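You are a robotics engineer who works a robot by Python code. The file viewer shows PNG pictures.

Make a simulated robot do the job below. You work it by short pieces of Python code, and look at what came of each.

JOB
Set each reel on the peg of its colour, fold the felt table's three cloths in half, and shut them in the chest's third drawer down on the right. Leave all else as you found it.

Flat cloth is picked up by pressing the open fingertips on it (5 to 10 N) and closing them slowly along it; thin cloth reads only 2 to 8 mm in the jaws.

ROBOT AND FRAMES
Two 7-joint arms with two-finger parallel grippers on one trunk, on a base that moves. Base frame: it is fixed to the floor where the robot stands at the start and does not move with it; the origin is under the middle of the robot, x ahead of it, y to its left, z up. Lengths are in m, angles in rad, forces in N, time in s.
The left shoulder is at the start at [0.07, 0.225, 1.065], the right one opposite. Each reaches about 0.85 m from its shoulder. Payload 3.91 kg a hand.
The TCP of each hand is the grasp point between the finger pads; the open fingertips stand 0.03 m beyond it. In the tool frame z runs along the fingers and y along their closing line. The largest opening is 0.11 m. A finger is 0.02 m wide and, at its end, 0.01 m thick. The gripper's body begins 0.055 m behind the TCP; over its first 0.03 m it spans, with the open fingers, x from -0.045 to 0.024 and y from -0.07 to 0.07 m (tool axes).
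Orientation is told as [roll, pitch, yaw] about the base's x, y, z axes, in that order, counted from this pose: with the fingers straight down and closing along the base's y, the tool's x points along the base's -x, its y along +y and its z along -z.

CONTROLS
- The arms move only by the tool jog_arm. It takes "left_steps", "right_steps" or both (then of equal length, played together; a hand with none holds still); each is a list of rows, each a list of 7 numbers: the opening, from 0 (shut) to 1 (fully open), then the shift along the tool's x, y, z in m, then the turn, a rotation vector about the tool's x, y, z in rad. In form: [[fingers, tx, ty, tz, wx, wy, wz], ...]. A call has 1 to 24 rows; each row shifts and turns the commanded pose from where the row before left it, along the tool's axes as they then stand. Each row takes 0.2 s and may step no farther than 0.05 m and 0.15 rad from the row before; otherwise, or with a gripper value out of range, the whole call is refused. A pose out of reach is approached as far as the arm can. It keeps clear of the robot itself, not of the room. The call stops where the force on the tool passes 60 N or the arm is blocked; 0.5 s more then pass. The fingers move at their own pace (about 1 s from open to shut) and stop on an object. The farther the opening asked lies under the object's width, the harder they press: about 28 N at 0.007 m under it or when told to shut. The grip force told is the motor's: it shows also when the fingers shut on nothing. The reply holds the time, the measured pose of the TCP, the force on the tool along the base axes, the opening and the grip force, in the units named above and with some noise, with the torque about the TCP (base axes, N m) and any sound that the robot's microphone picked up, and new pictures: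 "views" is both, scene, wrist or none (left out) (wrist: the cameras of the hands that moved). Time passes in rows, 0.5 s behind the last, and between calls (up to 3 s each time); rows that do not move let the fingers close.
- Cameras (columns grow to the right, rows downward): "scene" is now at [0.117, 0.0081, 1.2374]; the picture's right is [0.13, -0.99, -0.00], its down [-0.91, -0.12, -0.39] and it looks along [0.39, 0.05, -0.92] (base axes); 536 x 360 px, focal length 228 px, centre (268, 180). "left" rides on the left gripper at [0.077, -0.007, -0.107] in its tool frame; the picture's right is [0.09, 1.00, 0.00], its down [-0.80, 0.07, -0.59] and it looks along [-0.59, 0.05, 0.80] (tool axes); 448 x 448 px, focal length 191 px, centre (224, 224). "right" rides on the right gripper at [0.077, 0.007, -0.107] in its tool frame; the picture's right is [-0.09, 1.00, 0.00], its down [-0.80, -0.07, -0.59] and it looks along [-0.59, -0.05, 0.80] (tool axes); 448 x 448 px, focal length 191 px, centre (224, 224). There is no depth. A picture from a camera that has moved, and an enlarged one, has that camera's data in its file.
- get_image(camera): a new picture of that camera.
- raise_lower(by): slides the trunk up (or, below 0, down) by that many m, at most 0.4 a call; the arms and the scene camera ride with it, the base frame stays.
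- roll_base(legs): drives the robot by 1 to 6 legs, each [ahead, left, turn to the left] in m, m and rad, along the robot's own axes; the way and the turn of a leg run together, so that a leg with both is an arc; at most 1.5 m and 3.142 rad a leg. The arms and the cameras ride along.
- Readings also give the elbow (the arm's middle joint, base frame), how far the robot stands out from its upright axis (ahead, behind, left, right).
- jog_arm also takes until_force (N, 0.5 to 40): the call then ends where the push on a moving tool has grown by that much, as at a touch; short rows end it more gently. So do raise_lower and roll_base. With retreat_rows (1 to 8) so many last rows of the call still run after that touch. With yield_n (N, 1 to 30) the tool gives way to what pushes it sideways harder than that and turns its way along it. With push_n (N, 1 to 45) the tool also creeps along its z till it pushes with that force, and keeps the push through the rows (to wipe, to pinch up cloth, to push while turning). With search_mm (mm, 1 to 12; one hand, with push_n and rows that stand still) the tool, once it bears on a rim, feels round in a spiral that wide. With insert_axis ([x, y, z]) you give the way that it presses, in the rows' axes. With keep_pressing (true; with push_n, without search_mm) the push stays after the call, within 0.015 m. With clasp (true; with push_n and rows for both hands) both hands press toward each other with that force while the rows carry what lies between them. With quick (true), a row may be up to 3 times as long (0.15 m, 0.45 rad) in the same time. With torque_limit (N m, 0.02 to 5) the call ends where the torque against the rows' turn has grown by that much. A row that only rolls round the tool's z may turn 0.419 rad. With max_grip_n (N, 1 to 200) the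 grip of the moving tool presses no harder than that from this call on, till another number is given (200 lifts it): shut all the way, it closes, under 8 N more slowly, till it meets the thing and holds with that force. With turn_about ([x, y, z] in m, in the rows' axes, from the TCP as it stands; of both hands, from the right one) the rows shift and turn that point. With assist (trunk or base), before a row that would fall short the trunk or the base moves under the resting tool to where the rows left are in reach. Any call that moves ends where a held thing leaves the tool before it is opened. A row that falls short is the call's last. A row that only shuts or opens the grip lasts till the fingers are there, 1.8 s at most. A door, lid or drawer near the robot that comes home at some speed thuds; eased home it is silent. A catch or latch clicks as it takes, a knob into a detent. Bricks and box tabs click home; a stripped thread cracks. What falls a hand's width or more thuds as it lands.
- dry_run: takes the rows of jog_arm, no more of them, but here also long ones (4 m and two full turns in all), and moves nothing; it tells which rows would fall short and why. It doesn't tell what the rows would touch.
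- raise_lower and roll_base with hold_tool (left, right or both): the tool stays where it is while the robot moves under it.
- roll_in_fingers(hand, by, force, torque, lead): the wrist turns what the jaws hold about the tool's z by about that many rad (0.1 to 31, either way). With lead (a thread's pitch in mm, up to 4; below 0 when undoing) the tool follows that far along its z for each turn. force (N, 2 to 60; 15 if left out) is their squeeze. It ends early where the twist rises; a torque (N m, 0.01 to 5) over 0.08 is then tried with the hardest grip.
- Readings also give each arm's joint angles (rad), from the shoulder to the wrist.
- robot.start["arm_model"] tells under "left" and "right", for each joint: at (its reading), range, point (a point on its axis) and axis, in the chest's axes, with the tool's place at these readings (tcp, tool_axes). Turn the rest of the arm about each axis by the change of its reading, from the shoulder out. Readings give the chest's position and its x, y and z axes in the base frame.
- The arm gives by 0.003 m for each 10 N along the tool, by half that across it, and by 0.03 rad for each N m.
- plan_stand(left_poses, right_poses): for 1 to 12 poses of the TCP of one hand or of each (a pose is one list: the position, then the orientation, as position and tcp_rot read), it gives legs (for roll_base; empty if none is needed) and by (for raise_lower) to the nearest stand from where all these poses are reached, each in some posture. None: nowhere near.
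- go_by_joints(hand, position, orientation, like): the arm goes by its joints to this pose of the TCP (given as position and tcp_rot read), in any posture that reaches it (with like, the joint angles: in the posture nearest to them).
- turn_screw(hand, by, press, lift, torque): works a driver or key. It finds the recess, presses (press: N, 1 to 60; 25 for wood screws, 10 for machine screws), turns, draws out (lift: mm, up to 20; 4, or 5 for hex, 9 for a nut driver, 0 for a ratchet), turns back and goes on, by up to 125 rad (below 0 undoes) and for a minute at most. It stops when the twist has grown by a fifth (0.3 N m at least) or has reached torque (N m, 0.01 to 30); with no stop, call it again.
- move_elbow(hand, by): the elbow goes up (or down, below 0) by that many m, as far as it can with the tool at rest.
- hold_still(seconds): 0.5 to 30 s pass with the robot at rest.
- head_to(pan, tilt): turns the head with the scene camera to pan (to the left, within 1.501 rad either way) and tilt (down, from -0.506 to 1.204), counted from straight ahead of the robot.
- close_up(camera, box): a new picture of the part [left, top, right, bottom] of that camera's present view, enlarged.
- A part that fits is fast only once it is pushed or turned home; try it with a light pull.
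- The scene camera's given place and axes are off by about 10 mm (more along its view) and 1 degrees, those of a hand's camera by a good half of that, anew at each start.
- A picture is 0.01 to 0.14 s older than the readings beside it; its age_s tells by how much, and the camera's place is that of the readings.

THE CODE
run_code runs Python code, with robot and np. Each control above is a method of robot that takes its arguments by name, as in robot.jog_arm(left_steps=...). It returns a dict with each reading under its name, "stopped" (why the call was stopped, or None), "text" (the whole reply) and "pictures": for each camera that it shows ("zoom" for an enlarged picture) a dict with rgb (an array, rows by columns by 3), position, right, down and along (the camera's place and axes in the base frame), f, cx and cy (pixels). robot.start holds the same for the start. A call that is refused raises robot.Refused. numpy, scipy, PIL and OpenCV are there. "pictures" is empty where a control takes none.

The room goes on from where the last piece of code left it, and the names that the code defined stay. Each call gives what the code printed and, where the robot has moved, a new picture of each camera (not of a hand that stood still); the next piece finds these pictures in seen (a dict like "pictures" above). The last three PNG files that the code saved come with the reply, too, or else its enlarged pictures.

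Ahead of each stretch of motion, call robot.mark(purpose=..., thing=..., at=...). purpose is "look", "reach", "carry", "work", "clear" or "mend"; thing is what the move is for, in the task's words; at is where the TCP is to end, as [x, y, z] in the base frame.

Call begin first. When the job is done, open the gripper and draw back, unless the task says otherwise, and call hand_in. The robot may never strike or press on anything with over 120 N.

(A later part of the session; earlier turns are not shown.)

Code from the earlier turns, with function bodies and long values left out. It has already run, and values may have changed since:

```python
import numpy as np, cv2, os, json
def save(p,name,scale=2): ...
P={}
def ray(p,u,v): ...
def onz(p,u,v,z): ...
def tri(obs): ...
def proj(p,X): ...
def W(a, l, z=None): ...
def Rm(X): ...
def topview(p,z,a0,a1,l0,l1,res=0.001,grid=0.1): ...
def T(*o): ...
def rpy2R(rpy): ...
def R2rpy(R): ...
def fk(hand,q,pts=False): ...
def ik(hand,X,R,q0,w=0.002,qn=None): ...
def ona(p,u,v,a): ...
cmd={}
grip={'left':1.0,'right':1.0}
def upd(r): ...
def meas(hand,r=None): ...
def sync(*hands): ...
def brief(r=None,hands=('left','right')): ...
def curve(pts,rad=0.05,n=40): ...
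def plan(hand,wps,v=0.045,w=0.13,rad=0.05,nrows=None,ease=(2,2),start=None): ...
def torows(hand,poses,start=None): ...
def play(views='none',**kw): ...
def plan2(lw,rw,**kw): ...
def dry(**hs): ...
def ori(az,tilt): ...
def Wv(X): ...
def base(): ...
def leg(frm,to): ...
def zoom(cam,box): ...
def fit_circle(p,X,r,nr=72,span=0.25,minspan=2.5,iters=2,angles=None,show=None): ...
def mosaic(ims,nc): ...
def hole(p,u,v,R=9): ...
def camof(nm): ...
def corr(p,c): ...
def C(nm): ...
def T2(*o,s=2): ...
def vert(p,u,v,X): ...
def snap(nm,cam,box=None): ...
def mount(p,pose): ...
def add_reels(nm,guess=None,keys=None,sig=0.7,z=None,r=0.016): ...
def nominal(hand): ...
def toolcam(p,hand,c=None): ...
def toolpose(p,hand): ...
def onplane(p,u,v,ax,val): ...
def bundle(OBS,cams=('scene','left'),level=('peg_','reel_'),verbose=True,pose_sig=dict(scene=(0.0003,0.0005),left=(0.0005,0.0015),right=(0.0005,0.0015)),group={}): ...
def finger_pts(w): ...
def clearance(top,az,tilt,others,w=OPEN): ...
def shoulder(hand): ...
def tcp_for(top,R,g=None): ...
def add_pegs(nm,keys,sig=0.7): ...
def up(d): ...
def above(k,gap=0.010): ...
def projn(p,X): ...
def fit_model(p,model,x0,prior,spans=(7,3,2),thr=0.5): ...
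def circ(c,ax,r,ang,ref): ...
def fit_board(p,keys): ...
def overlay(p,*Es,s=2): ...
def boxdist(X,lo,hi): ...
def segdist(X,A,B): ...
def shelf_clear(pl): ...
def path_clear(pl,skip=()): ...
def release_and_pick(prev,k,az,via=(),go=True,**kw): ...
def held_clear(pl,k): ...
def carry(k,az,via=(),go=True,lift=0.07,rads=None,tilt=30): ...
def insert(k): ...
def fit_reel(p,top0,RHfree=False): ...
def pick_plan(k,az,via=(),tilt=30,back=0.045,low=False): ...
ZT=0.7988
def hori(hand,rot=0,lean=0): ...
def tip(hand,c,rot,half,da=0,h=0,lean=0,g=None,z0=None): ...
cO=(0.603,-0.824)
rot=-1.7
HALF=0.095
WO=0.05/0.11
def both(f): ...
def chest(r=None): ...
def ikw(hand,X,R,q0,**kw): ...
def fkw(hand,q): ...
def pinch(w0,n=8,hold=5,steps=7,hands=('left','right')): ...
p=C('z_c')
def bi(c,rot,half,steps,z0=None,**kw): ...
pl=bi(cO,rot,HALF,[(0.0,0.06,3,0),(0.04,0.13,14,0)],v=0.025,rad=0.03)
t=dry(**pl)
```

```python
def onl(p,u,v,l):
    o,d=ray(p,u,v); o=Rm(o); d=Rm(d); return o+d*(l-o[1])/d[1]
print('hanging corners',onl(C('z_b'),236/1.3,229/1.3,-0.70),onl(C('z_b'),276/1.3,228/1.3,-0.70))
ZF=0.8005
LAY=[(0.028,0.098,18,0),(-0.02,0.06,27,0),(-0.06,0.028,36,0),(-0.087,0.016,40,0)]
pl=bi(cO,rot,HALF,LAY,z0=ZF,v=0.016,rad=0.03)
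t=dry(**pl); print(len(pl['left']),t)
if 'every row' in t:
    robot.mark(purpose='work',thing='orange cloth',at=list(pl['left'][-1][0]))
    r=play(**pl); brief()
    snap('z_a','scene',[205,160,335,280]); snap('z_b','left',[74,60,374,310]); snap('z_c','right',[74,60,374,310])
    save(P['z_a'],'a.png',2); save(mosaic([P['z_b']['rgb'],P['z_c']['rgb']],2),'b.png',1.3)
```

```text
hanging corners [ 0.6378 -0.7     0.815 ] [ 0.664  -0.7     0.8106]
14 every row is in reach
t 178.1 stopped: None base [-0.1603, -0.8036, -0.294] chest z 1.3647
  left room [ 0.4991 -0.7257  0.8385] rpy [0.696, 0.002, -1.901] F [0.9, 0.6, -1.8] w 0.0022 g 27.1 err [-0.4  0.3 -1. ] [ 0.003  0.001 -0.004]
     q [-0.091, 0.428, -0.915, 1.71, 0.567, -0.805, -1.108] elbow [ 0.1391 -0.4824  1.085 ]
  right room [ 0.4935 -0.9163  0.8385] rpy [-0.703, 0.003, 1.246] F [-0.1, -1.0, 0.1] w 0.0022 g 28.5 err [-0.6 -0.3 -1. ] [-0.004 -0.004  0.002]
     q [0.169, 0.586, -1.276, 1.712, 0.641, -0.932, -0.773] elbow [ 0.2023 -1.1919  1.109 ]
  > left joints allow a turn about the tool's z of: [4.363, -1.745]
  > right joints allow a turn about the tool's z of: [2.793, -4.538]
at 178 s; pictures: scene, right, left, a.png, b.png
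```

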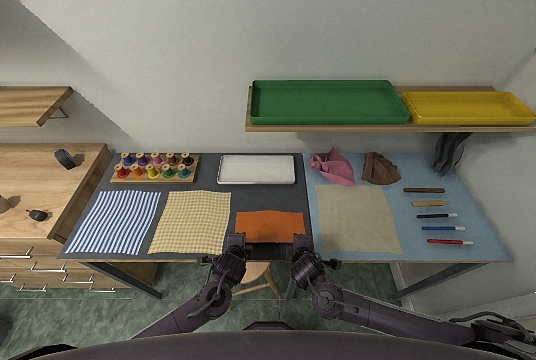

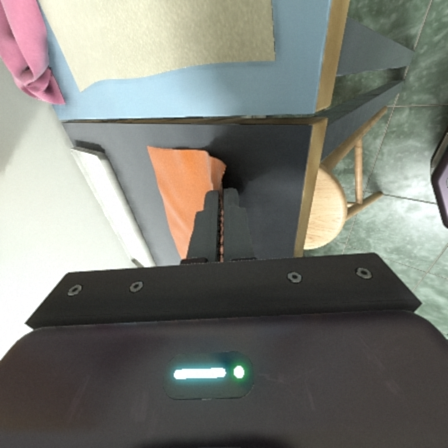

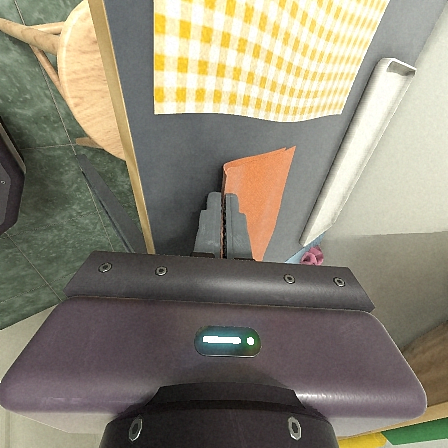

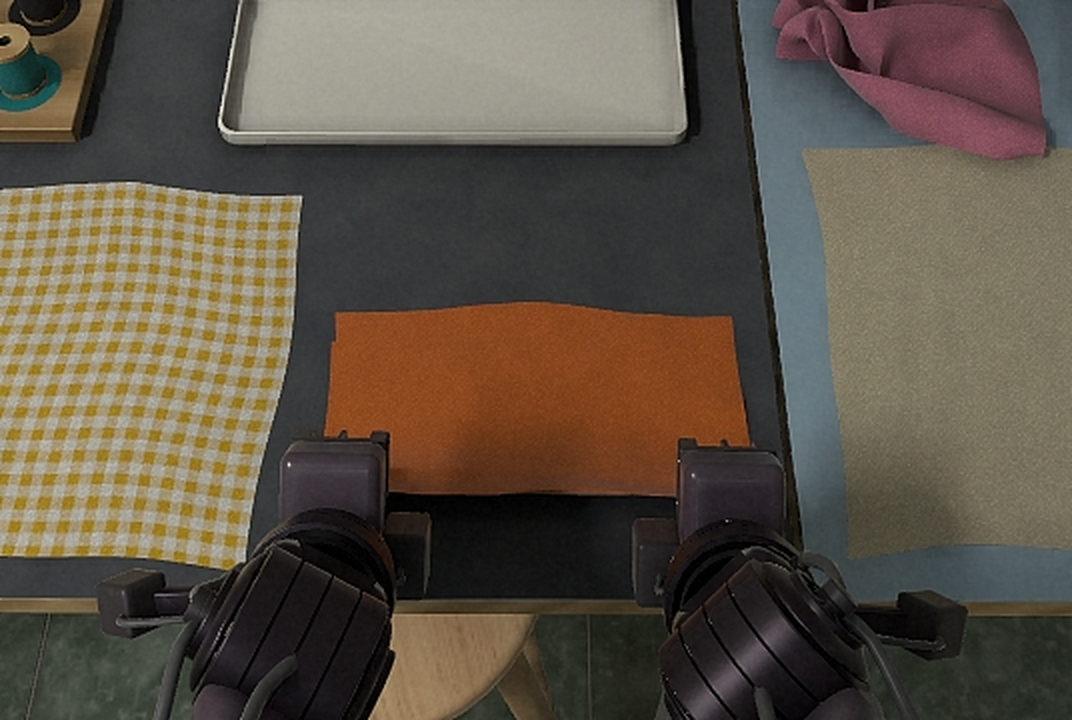

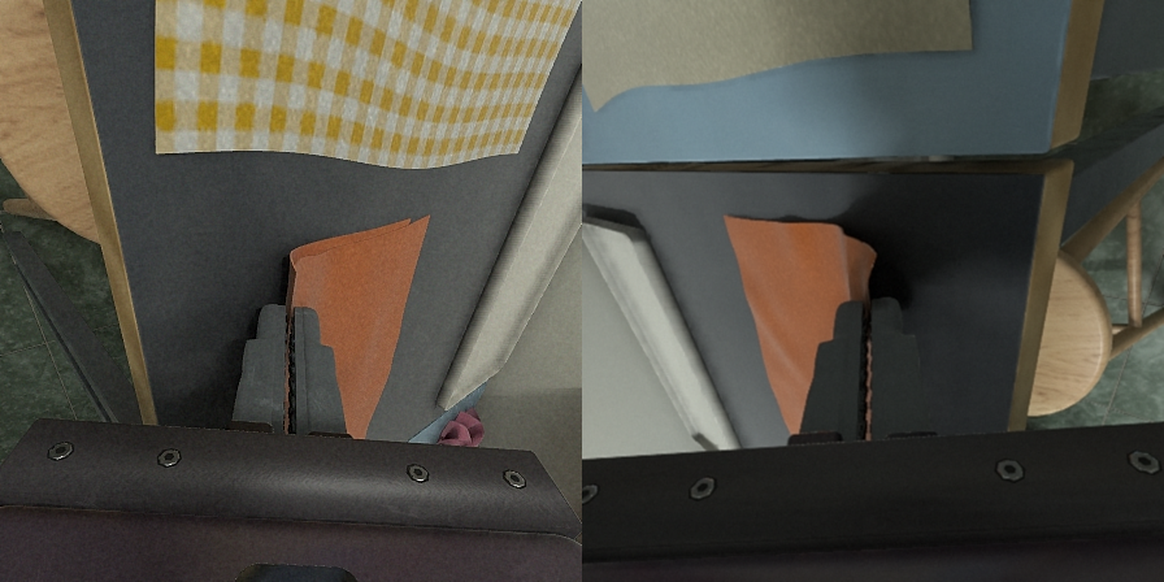

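```python
def let_go(c,rot,half,da,z0,lean=40,h=0.016,end=(0.0,0.07,10),wnext=0.045):
    g=0.02/0.11; s,co=np.sin(np.radians(lean)),np.cos(np.radians(lean))
    first={k:[(tip(k,c,rot,half,da,h+0.002,lean,z0=z0)[:2]+(g,))] for k in ('left','right')}
    play(**first)
    pl=bi(c,rot,half,[(da-0.035*s-0.004,h+0.035*co,lean,g),(da+end[0],end[1],end[2],wnext/0.11)],z0=z0,v=0.025,rad=0.02)
    t=dry(**pl); print(len(pl['left']),t)
    if 'every row' in t: play(**pl); brief()
robot.mark(purpose='clear',thing='orange cloth',at=list(tip('left',cO,rot,HALF,-0.087,0.07,10)[0]))
let_go(cO,rot,HALF,-0.087,ZF,end=(0.0,0.075,12))
snap('z_a','scene',[205,160,335,280]); snap('z_b','left',[74,60,374,310]); snap('z_c','right',[74,60,374,310])
save(P['z_a'],'a.png',2); save(mosaic([P['z_b']['rgb'],P['z_c']['rgb']],2),'b.png',1.3)
```

```text
8 every row is in reach
t 181.4 stopped: None base [-0.1603, -0.8036, -0.294] chest z 1.3643
  left room [ 0.5115 -0.7258  0.9034] rpy [0.211, -0.007, -1.902] F [0.4, 0.1, -1.8] w 0.0434 g 0.1 err [-0.9  0.8 -1.4] [-0.007  0.001 -0.005]
     q [-0.075, 0.127, -0.478, 1.82, 0.145, -1.499, -1.257] elbow [ 0.1482 -0.5633  1.065 ]
  right room [ 0.5063 -0.9167  0.9042] rpy [-0.206, -0.002, 1.244] F [1.1, -1.1, -1.6] w 0.0461 g 0.1 err [-0.9 -0.3 -0.6] [ 0.003  0.003 -0.   ]
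     q [-0.087, 0.15, -0.412, 1.841, -0.188, -1.511, -0.918] elbow [ 0.1447 -1.0788  1.066 ]
  > left joints allow a turn about the tool's z of: [3.84, -2.793]
  > right joints allow a turn about the tool's z of: [5.411, -3.316]
at 181 s; pictures: scene, right, left, a.png, b.png
```

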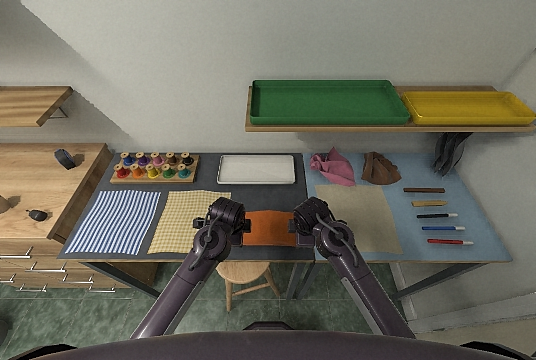

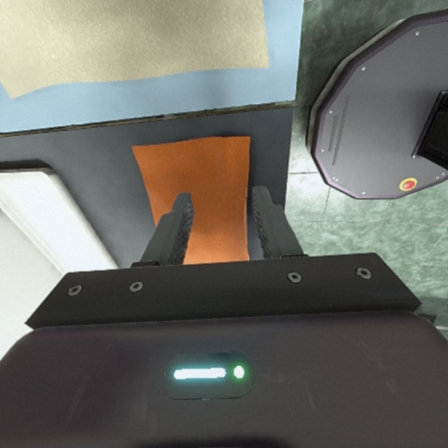

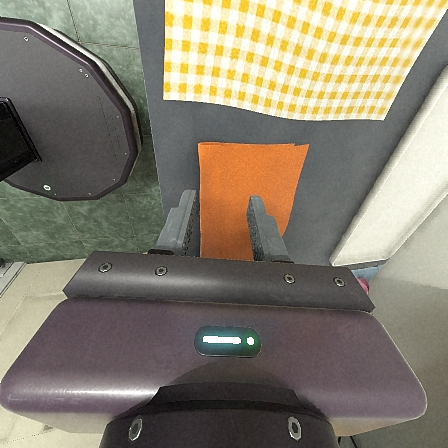

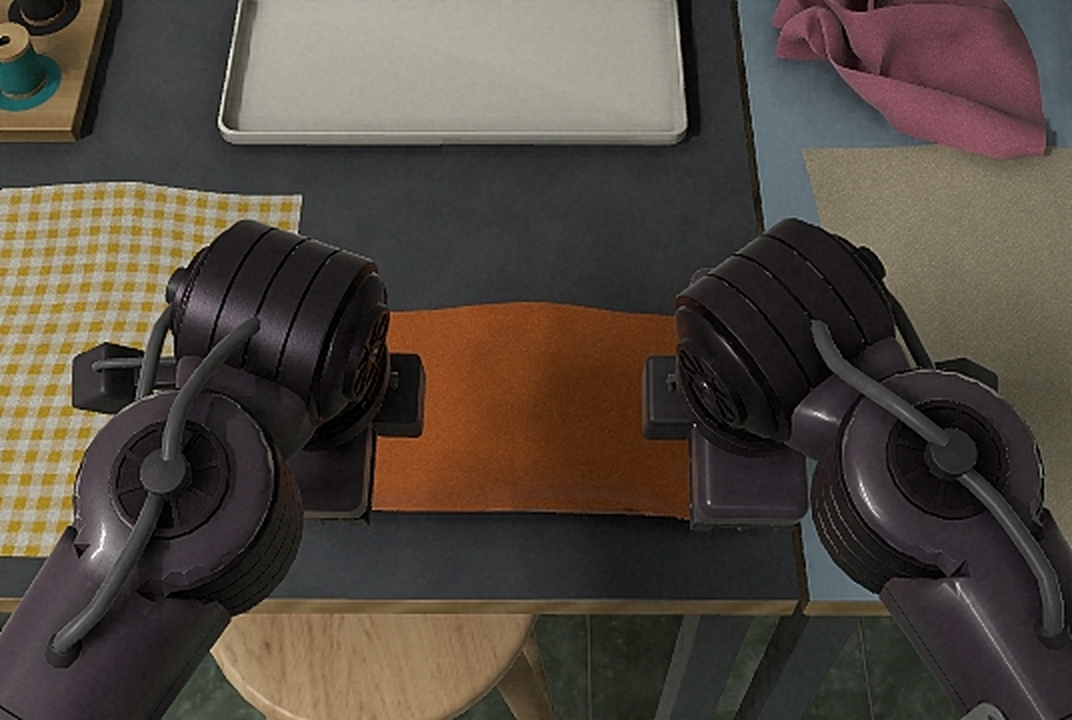

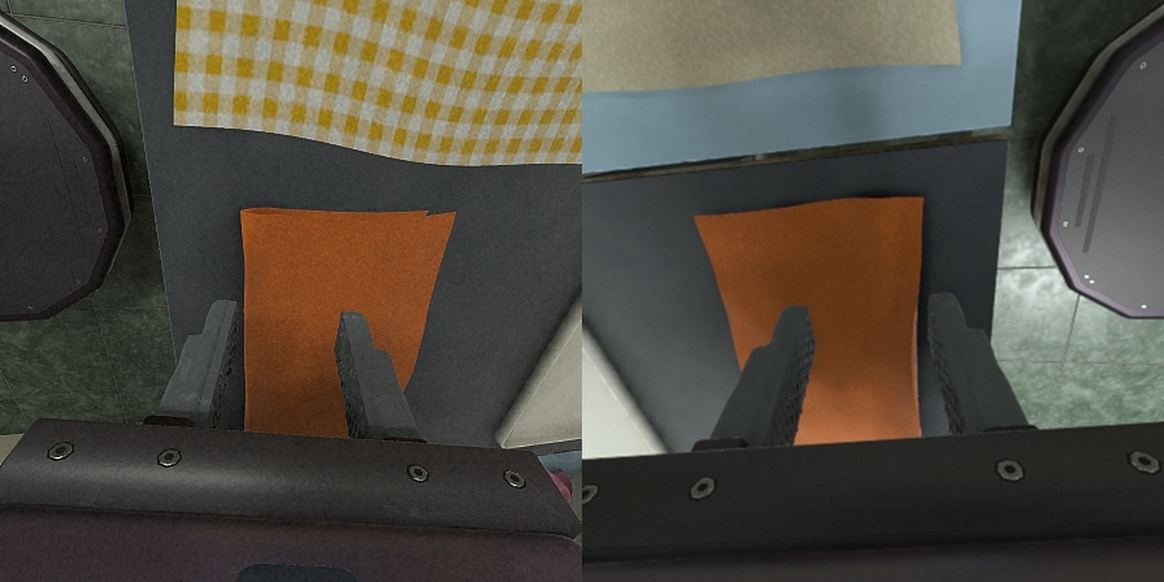

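```python
p=C('z_b'); print('orange left edge: fold, bottom, top',[Rm(onz(p,u/1.3,v/1.3,ZF)) for u,v in ((241,210),(427,211),(457,212))])
cY=(0.607,-0.541); rot=-1.7
robot.mark(purpose='reach',thing='yellow cloth',at=list(tip('left',cY,rot,HALF,0,0.004,z0=ZF)[0]))
lg=leg(base(),(0.08,-0.54,0)); r=upd(robot.roll_base(legs=[lg])); sync(); print(base(),r['stopped'])
snap('z_o7','scene',[290,170,420,270]); save(topview(C('z_o7'),ZF,0.44,0.70,-1.0,-0.65,0.0005,0.05),'c.png',1)
WO=0.045/0.11
pl=bi(cY,rot,HALF,[(-0.005,0.045,0,WO),(0,0.003,0,WO)],z0=ZF,rad=0.04,v=0.035,ease=(2,3)); t=dry(**pl); print(len(pl['left']),t)
if 'every row' in t:
    r=play(**pl); brief()
    snap('z_b','left',[24,90,424,300]); snap('z_c','right',[24,90,424,300])
    save(mosaic([P['z_b']['rgb'],P['z_c']['rgb']],2),'b.png',1.3)
```

```text
orange left edge: fold, bottom, top [array([ 0.5053, -0.6976,  0.8005]), array([ 0.6163, -0.6972,  0.8005]), array([ 0.6368, -0.6976,  0.8005])]
[ 0.0829 -0.542   0.0977] None
7 every row is in reach
t 185.7 stopped: None base [-0.0792, -0.5424, -0.295] chest z 1.3643
  left room [ 0.6101 -0.4472  0.8333] rpy [-0.002, 0.002, -1.897] F [-0.2, -0.5, 0.6] w 0.0434 g 0.0 err [-0.1 -1.2 -0.2] [0.003 0.001 0.   ]
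     q [0.318, -0.093, -0.264, 1.124, 0.037, -1.452, -1.356] elbow [ 0.2642 -0.3511  1.087 ]
  right room [ 0.6052 -0.6364  0.833 ] rpy [0.003, 0.003, 1.244] F [0.7, 0.1, 1.5] w 0.0461 g 0.1 err [ 0.9 -0.7 -0.5] [-0.002  0.004 -0.   ]
     q [0.323, -0.061, -0.269, 1.127, -0.225, -1.454, -1.045] elbow [ 0.2654 -0.745   1.087 ]
  > left joints allow a turn about the tool's z of: [4.189, -0.524]
  > right joints allow a turn about the tool's z of: [1.047, -4.189]
at 186 s; pictures: scene, right, left, c.png, b.png
```

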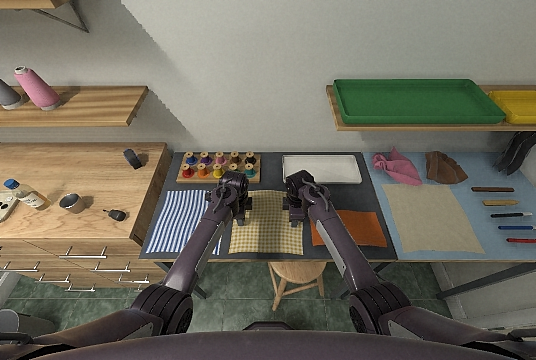

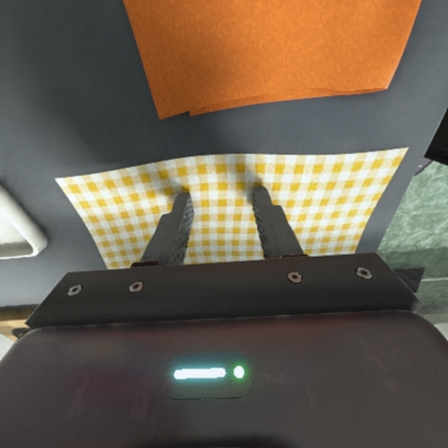

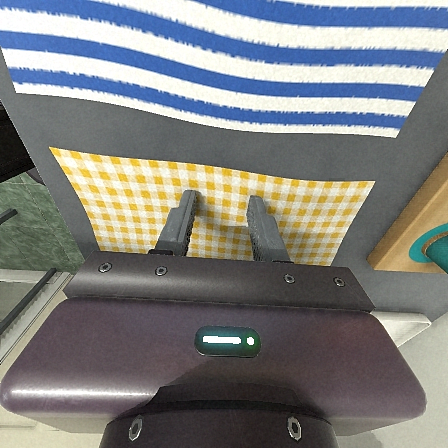

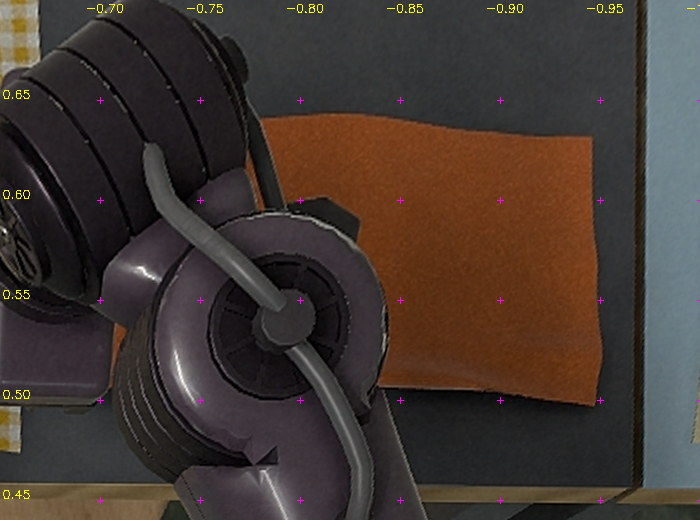

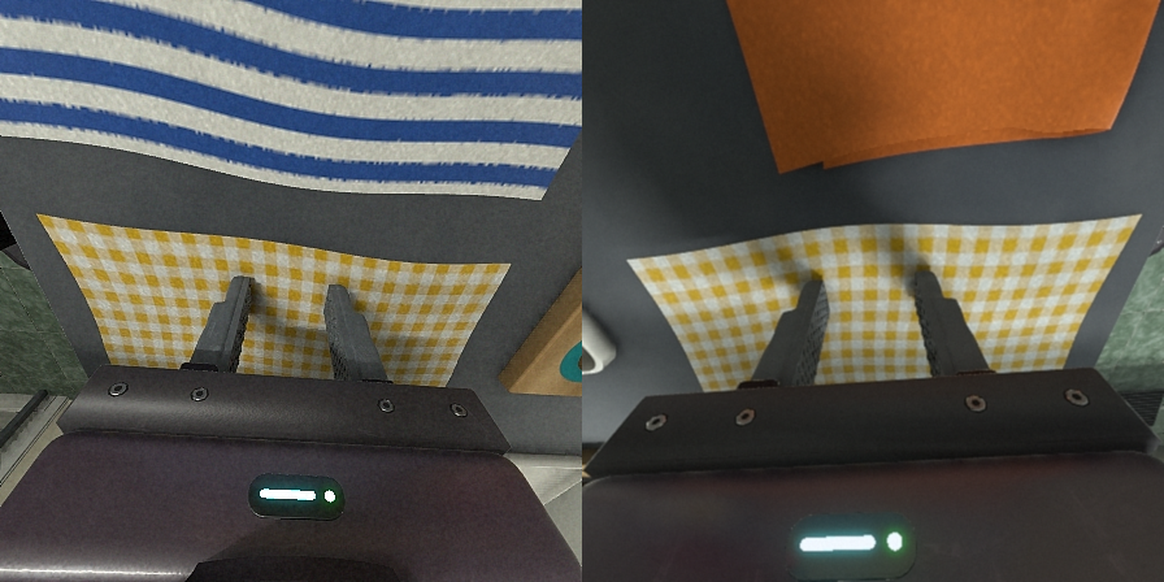

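```python
def pinch(w0,n=8,hold=6,steps=7,hands=('left','right')):
    rows=[[w0,0,0,0,0,0,0]]*hold+[[float(g),0,0,0,0,0,0] for g in np.linspace(w0,0,steps+1)[1:]]+[[0,0,0,0,0,0,0]]
    r=upd(robot.jog_arm(push_n=n,views='none',**{h+'_steps':rows for h in hands}))
    if r['stopped'] and 'left the tool' in r['stopped']:
        print(r['stopped'],r['left_width'],r['right_width'])
        r=upd(robot.jog_arm(views='none',**{h+'_steps':[[0,0,0,0,0,0,0]] for h in hands}))
    for h in hands: grip[h]=0.
    brief(); sync(*hands); return r
robot.mark(purpose='work',thing='yellow cloth',at=list(tip('left',cY,rot,HALF,0,0,z0=ZF)[0]))
r=pinch(WO)
snap('z_b','left',[24,90,424,300]); snap('z_c','right',[24,90,424,300])
save(mosaic([P['z_b']['rgb'][:300],P['z_c']['rgb'][:300]],1),'b.png',2)
```

```text
t 194.9 stopped: None base [-0.0792, -0.5424, -0.295] chest z 1.3644
  left room [ 0.6108 -0.447   0.8312] rpy [0.007, -0.002, -1.897] F [-0.1, -0.1, 9.7] w 0.0022 g 27.9 err [ 0.6 -1.2 -2.3] [-0.004 -0.006  0.   ]
     q [0.326, -0.094, -0.258, 1.103, 0.03, -1.433, -1.353] elbow [ 0.2664 -0.3515  1.088 ]
  right room [ 0.6051 -0.6363  0.8311] rpy [-0.005, -0.005, 1.244] F [0.0, -0.8, 8.4] w 0.0084 g 10.7 err [ 0.8 -0.6 -2.4] [ 0.003 -0.006 -0.   ]
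     q [0.326, -0.059, -0.264, 1.114, -0.229, -1.433, -1.047] elbow [ 0.2664 -0.7447  1.087 ]
  > left joints allow a turn about the tool's z of: [4.189, -0.524]
  > right joints allow a turn about the tool's z of: [1.047, -4.189]
at 195 s; pictures: scene, right, left, b.png
```

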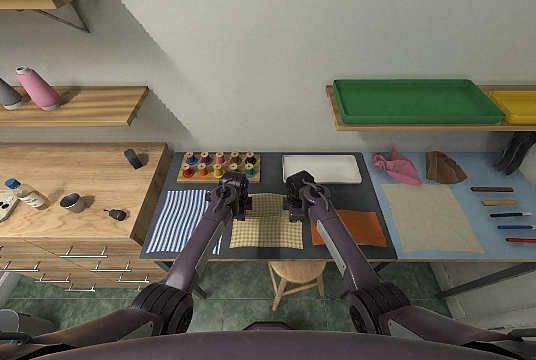

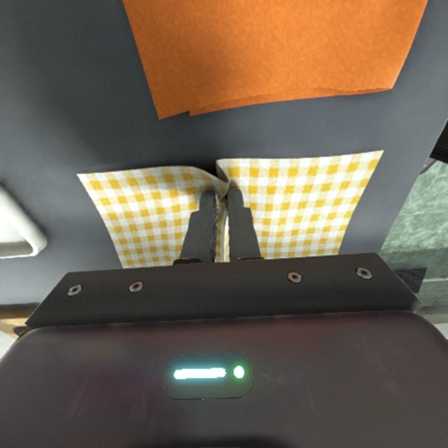

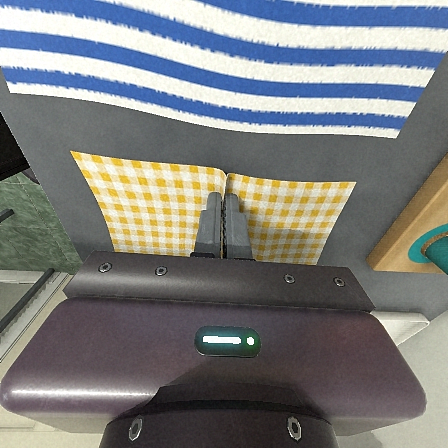

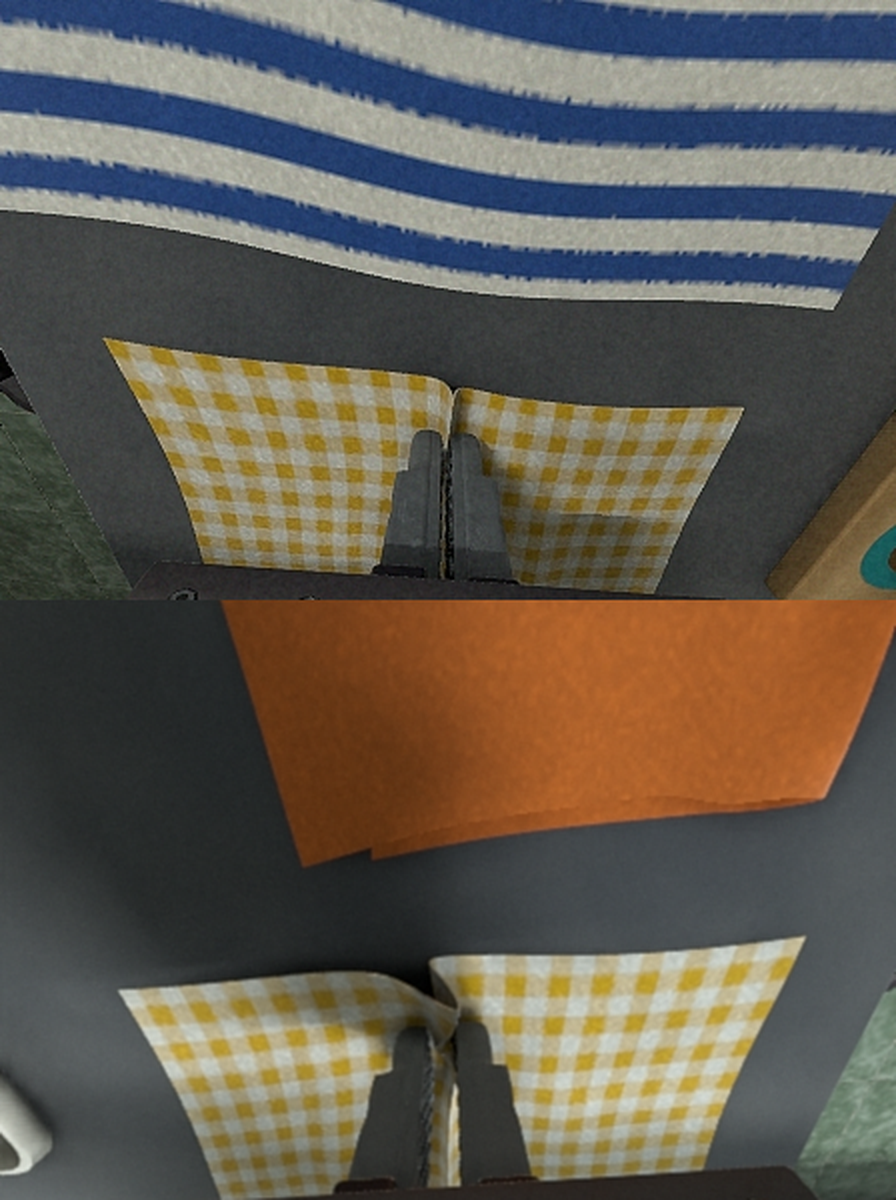

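```python
r=play(**{h:[(cmd[h][0]+up(0.004),cmd[h][1],0),(cmd[h][0]+up(0.008),cmd[h][1],0)] for h in ('left','right')}); brief()
snap('z_c','right',[149,110,299,260]); snap('z_a','scene',[205,160,335,280])
save(P['z_c'],'b.png',1.5); save(P['z_a'],'a.png',1.5)
```

```text
t 195.8 stopped: None base [-0.0791, -0.5425, -0.295] chest z 1.3642
  left room [ 0.6095 -0.4464  0.8351] rpy [0.003, -0.002, -1.897] F [0.7, -1.4, -0.8] w 0.0022 g 28.1 err [-1.1  0.9 -4.1] [ 0.001  0.004 -0.   ]
     q [0.312, -0.091, -0.26, 1.138, 0.026, -1.454, -1.351] elbow [ 0.262  -0.3507  1.086 ]
  right room [ 0.6041 -0.6367  0.8349] rpy [0.0, -0.002, 1.244] F [-0.7, -1.7, -1.1] w 0.0077 g 7.7 err [-1.  -0.1 -4.2] [-0.001  0.006  0.   ]
     q [0.316, -0.059, -0.262, 1.141, -0.232, -1.454, -1.044] elbow [ 0.2635 -0.7455  1.086 ]
  > left joints allow a turn about the tool's z of: [4.189, -0.698]
  > right joints allow a turn about the tool's z of: [1.222, -4.189]
at 196 s; pictures: scene, right, left, b.png, a.png
```

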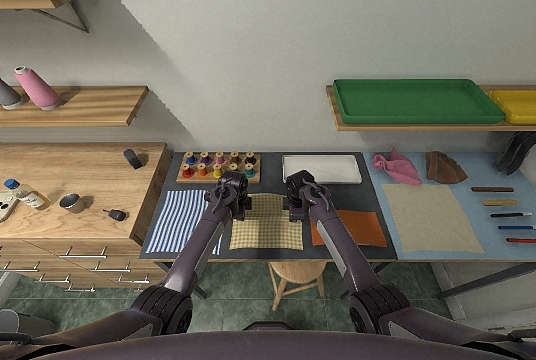

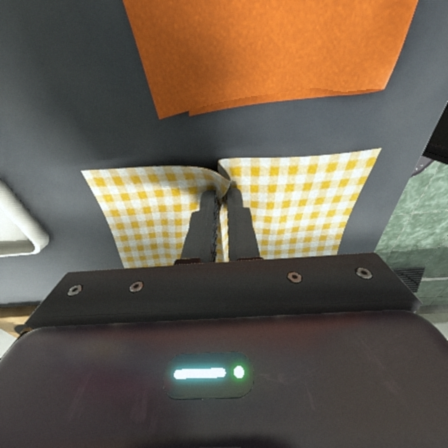

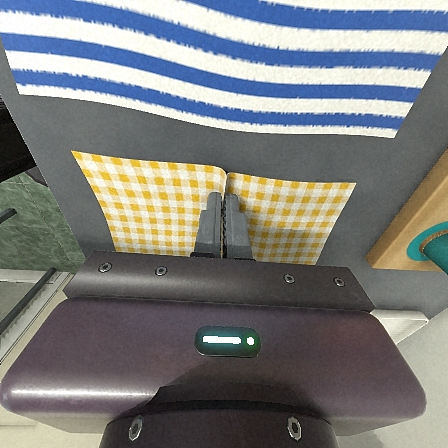

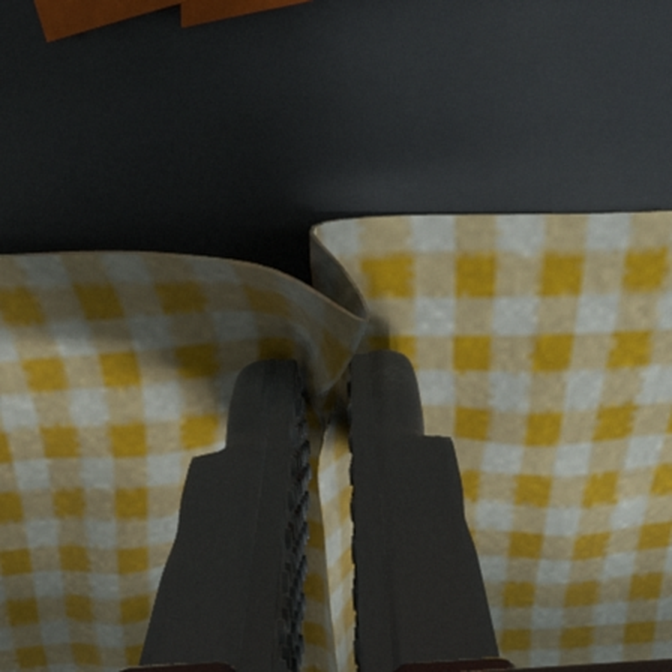

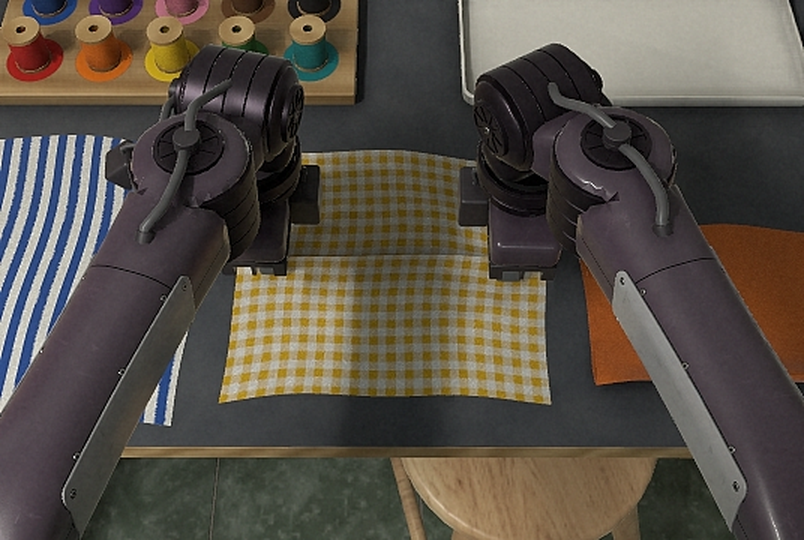

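```python
pl=bi(cY,rot,HALF,[(0.0,0.06,3,0),(0.04,0.128,14,0)],z0=ZF,v=0.025,rad=0.03)
t=dry(**pl); print(len(pl['left']),t)
if 'every row' in t:
    robot.mark(purpose='work',thing='yellow cloth',at=list(pl['left'][-1][0]))
    r=play(**pl); brief()
    snap('z_a','scene',[205,140,335,270]); snap('z_b','left',[134,90,314,270]); snap('z_c','right',[134,90,314,270])
    save(P['z_a'],'a.png',1.5); save(mosaic([P['z_b']['rgb'],P['z_c']['rgb']],2),'b.png',1.3)
```

```text
8 every row is in reach
t 197.9 stopped: None base [-0.0792, -0.5424, -0.295] chest z 1.3643
  left room [ 0.6425 -0.4474  0.9537] rpy [0.236, 0.005, -1.897] F [1.6, 0.1, -1.9] w 0.0022 g 28.4 err [-0.2 -0.4 -3.9] [0.007 0.006 0.   ]
     q [0.293, -0.021, -0.332, 1.503, 0.026, -1.56, -1.295] elbow [ 0.2571 -0.3313  1.083 ]
  right room [ 0.6367 -0.637   0.9538] rpy [-0.239, 0.003, 1.246] F [1.2, -1.0, -1.7] w 0.0077 g 8.1 err [-0.3  0.  -3.8] [-0.001  0.006  0.002]
     q [0.291, -0.005, -0.311, 1.513, -0.25, -1.566, -0.986] elbow [ 0.2568 -0.7612  1.083 ]
  > left joints allow a turn about the tool's z of: [4.363, -2.094]
  > right joints allow a turn about the tool's z of: [2.967, -4.363]
at 198 s; pictures: scene, right, left, a.png, b.png
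```

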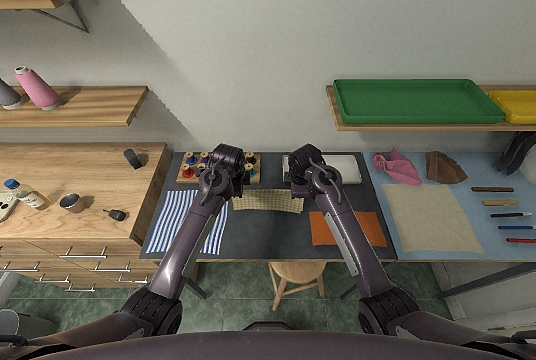

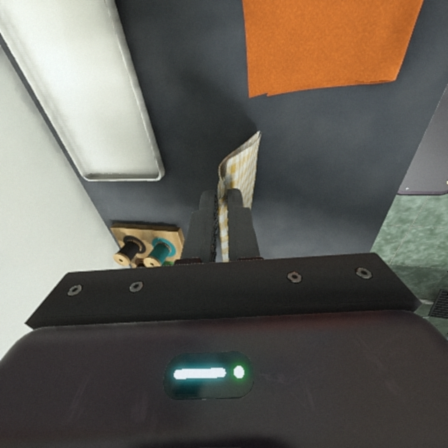

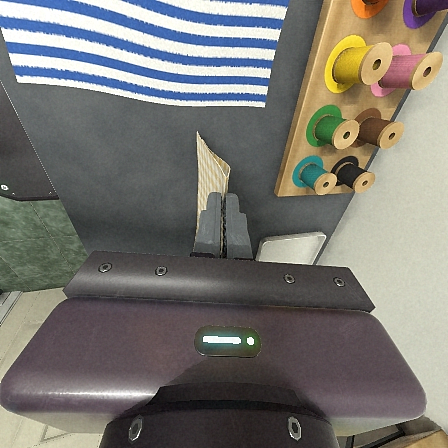

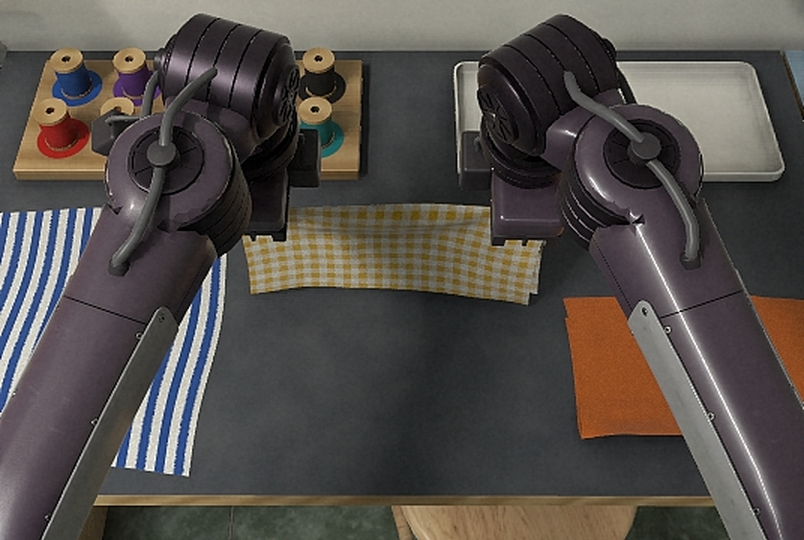

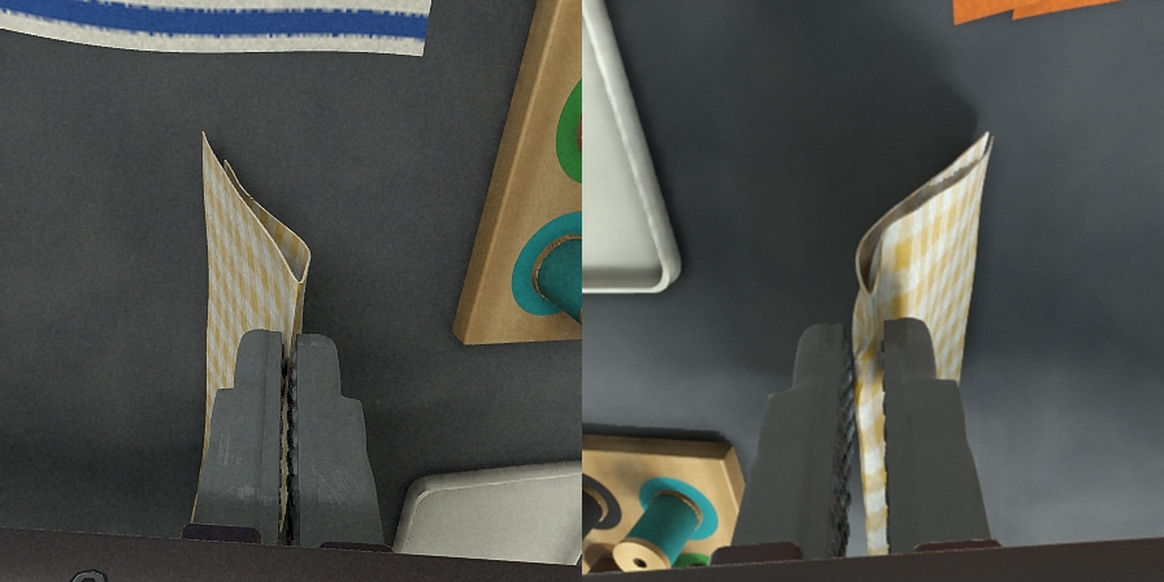

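```python
sync()
print('left corner',tri([(C('z_b'),203/1.3,131/1.3),(C('z_a'),251/1.5,294/1.5)]), Rm(tri([(C('z_b'),203/1.3,131/1.3),(C('z_a'),251/1.5,294/1.5)])[0]))
X,e=tri([(C('z_c'),(993-582.4)/1.3,135/1.3),(C('z_a'),528/1.5,305/1.5)]);print('right corner',Rm(X),e)
X,e=tri([(C('z_c'),(988-582.4)/1.3,131/1.3),(C('z_a'),538/1.5,294/1.5)]);print('right corner far layer',Rm(X),e)
```

```text
left corner (array([ 0.4931, -0.5849,  0.802 ]), array([0.0009, 0.0009])) [ 0.6425 -0.4152  0.802 ]
right corner [ 0.6246 -0.6644  0.8076] [0.0013 0.0013]
right corner far layer [ 0.6241 -0.6703  0.8289] [0.0007 0.0007]
at 198 s; pictures: none, as the robot has not moved
```

```python
LAY2=[(0.008,0.107,19,0),(-0.035,0.068,27,0),(-0.075,0.030,36,0),(-0.104,0.016,40,0)]
pl=bi(cY,rot,HALF,LAY2,z0=ZF,v=0.016,rad=0.03)
t=dry(**pl); print(len(pl['left']),t)
if 'every row' in t:
    robot.mark(purpose='work',thing='yellow cloth',at=list(pl['left'][-1][0]))
    r=play(**pl); brief()
    snap('z_a','scene',[205,160,335,280]); snap('z_b','left',[134,90,314,270]); snap('z_c','right',[134,90,314,270])
    save(P['z_a'],'a.png',1.5); save(mosaic([P['z_b']['rgb'],P['z_c']['rgb']],2),'b.png',1.3)
```

```text
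15 every row is in reach
t 202.5 stopped: None base [-0.0792, -0.5425, -0.295] chest z 1.3646
  left room [ 0.4868 -0.4423  0.8392] rpy [0.696, -0.003, -1.899] F [1.0, 0.2, -1.2] w 0.0022 g 27.9 err [ 0.2  0.  -0.3] [-0.002  0.003 -0.002]
     q [-0.18, 0.419, -0.838, 1.749, 0.564, -0.766, -1.171] elbow [ 0.1156 -0.2104  1.087 ]
  right room [ 0.4808 -0.6321  0.8393] rpy [-0.702, 0.005, 1.243] F [-0.2, -0.9, -0.8] w 0.0022 g 27.8 err [-0.1  0.2 -0.2] [-0.006 -0.002 -0.001]
     q [0.202, 0.572, -1.358, 1.716, 0.712, -0.963, -0.78] elbow [ 0.2086 -0.915   1.108 ]
  > left joints allow a turn about the tool's z of: [4.189, -1.745]
  > right joints allow a turn about the tool's z of: [2.967, -4.538]
at 202 s; pictures: scene, right, left, a.png, b.png
```

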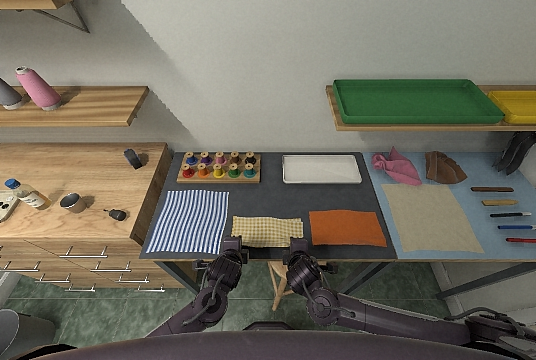

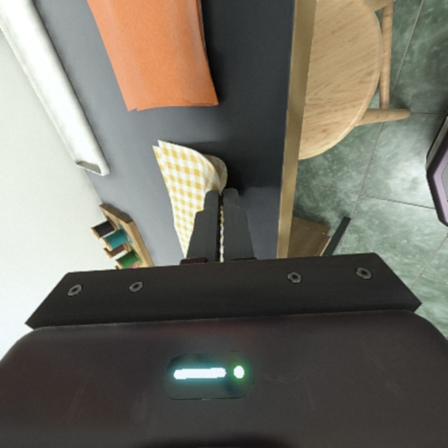

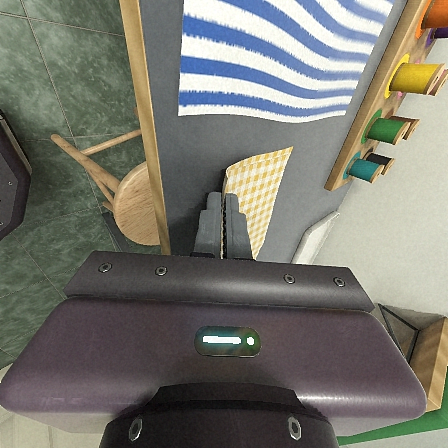

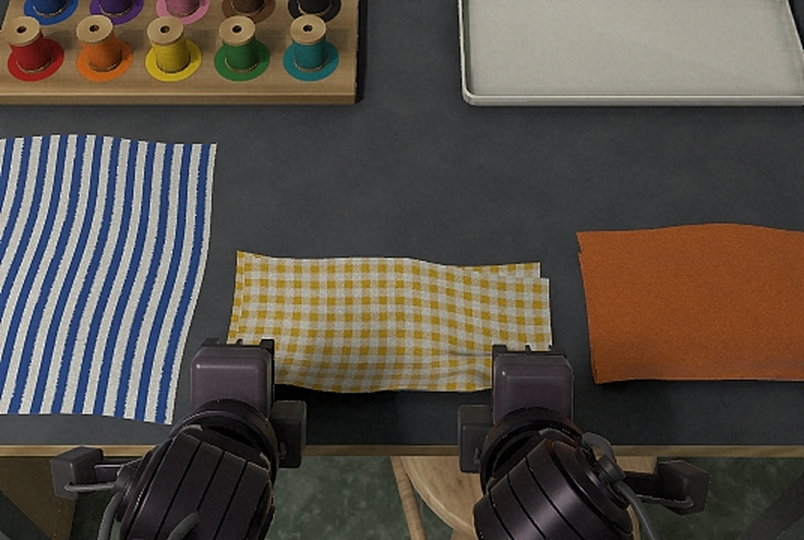

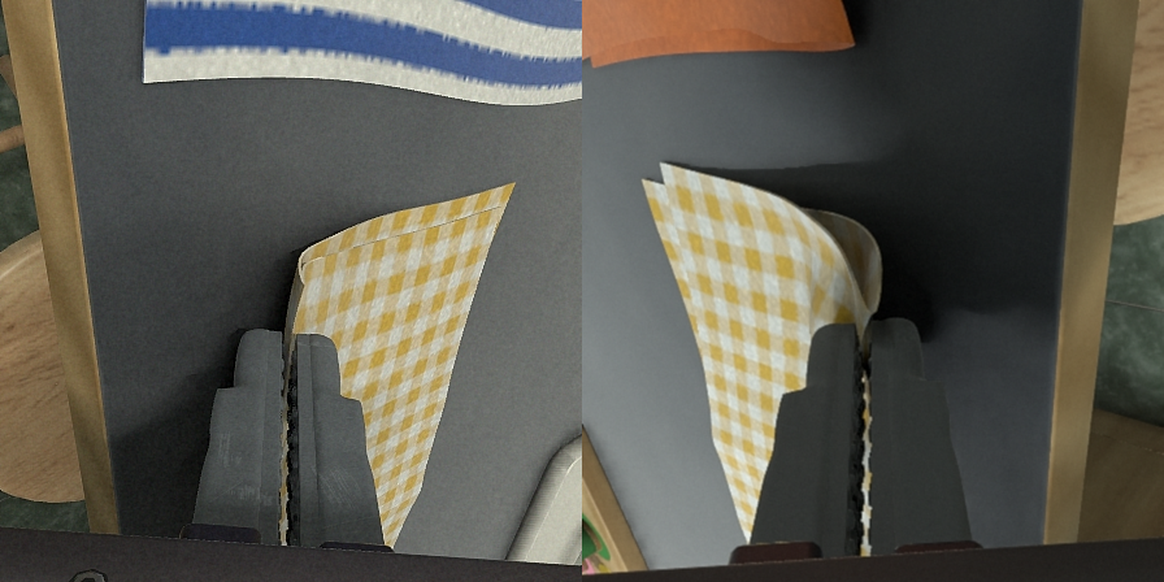

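```python
snap('z_b8','scene',[125,160,255,270]); save(topview(C('z_b8'),ZT,0.44,0.78,-0.42,-0.06,0.0005,0.05),'c.png',1)
robot.mark(purpose='clear',thing='yellow cloth',at=list(tip('left',cY,rot,HALF,-0.087,0.075,12)[0]))
let_go(cY,rot,HALF,-0.104,ZF,end=(0.015,0.075,12))
snap('z_a','scene',[205,160,335,280]); snap('z_b','left',[134,90,314,270]); snap('z_c','right',[114,90,294,270])
save(P['z_a'],'a.png',1.5); save(mosaic([P['z_b']['rgb'],P['z_c']['rgb']],2),'b.png',1.3)
```

```text
8 every row is in reach
t 205.8 stopped: None base [-0.0792, -0.5425, -0.295] chest z 1.3646
  left room [ 0.5143 -0.4431  0.9043] rpy [0.208, 0.0, -1.899] F [2.0, -0.8, -1.9] w 0.0458 g 0.1 err [-0.3  0.2 -0.5] [ 0.     0.001 -0.002]
     q [-0.077, 0.126, -0.456, 1.82, 0.164, -1.504, -1.293] elbow [ 0.1471 -0.2896  1.066 ]
  right room [ 0.509  -0.6332  0.904 ] rpy [-0.213, -0.002, 1.246] F [0.2, -1.5, -1.0] w 0.0432 g 0.1 err [-0.  -0.  -0.8] [ 0.001 -0.004  0.002]
     q [-0.061, 0.155, -0.463, 1.822, -0.108, -1.508, -0.949] elbow [ 0.1513 -0.806   1.066 ]
  > left joints allow a turn about the tool's z of: [3.84, -2.618]
  > right joints allow a turn about the tool's z of: [5.411, -3.316]
at 206 s; pictures: scene, right, left, c.png, a.png, b.png
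```

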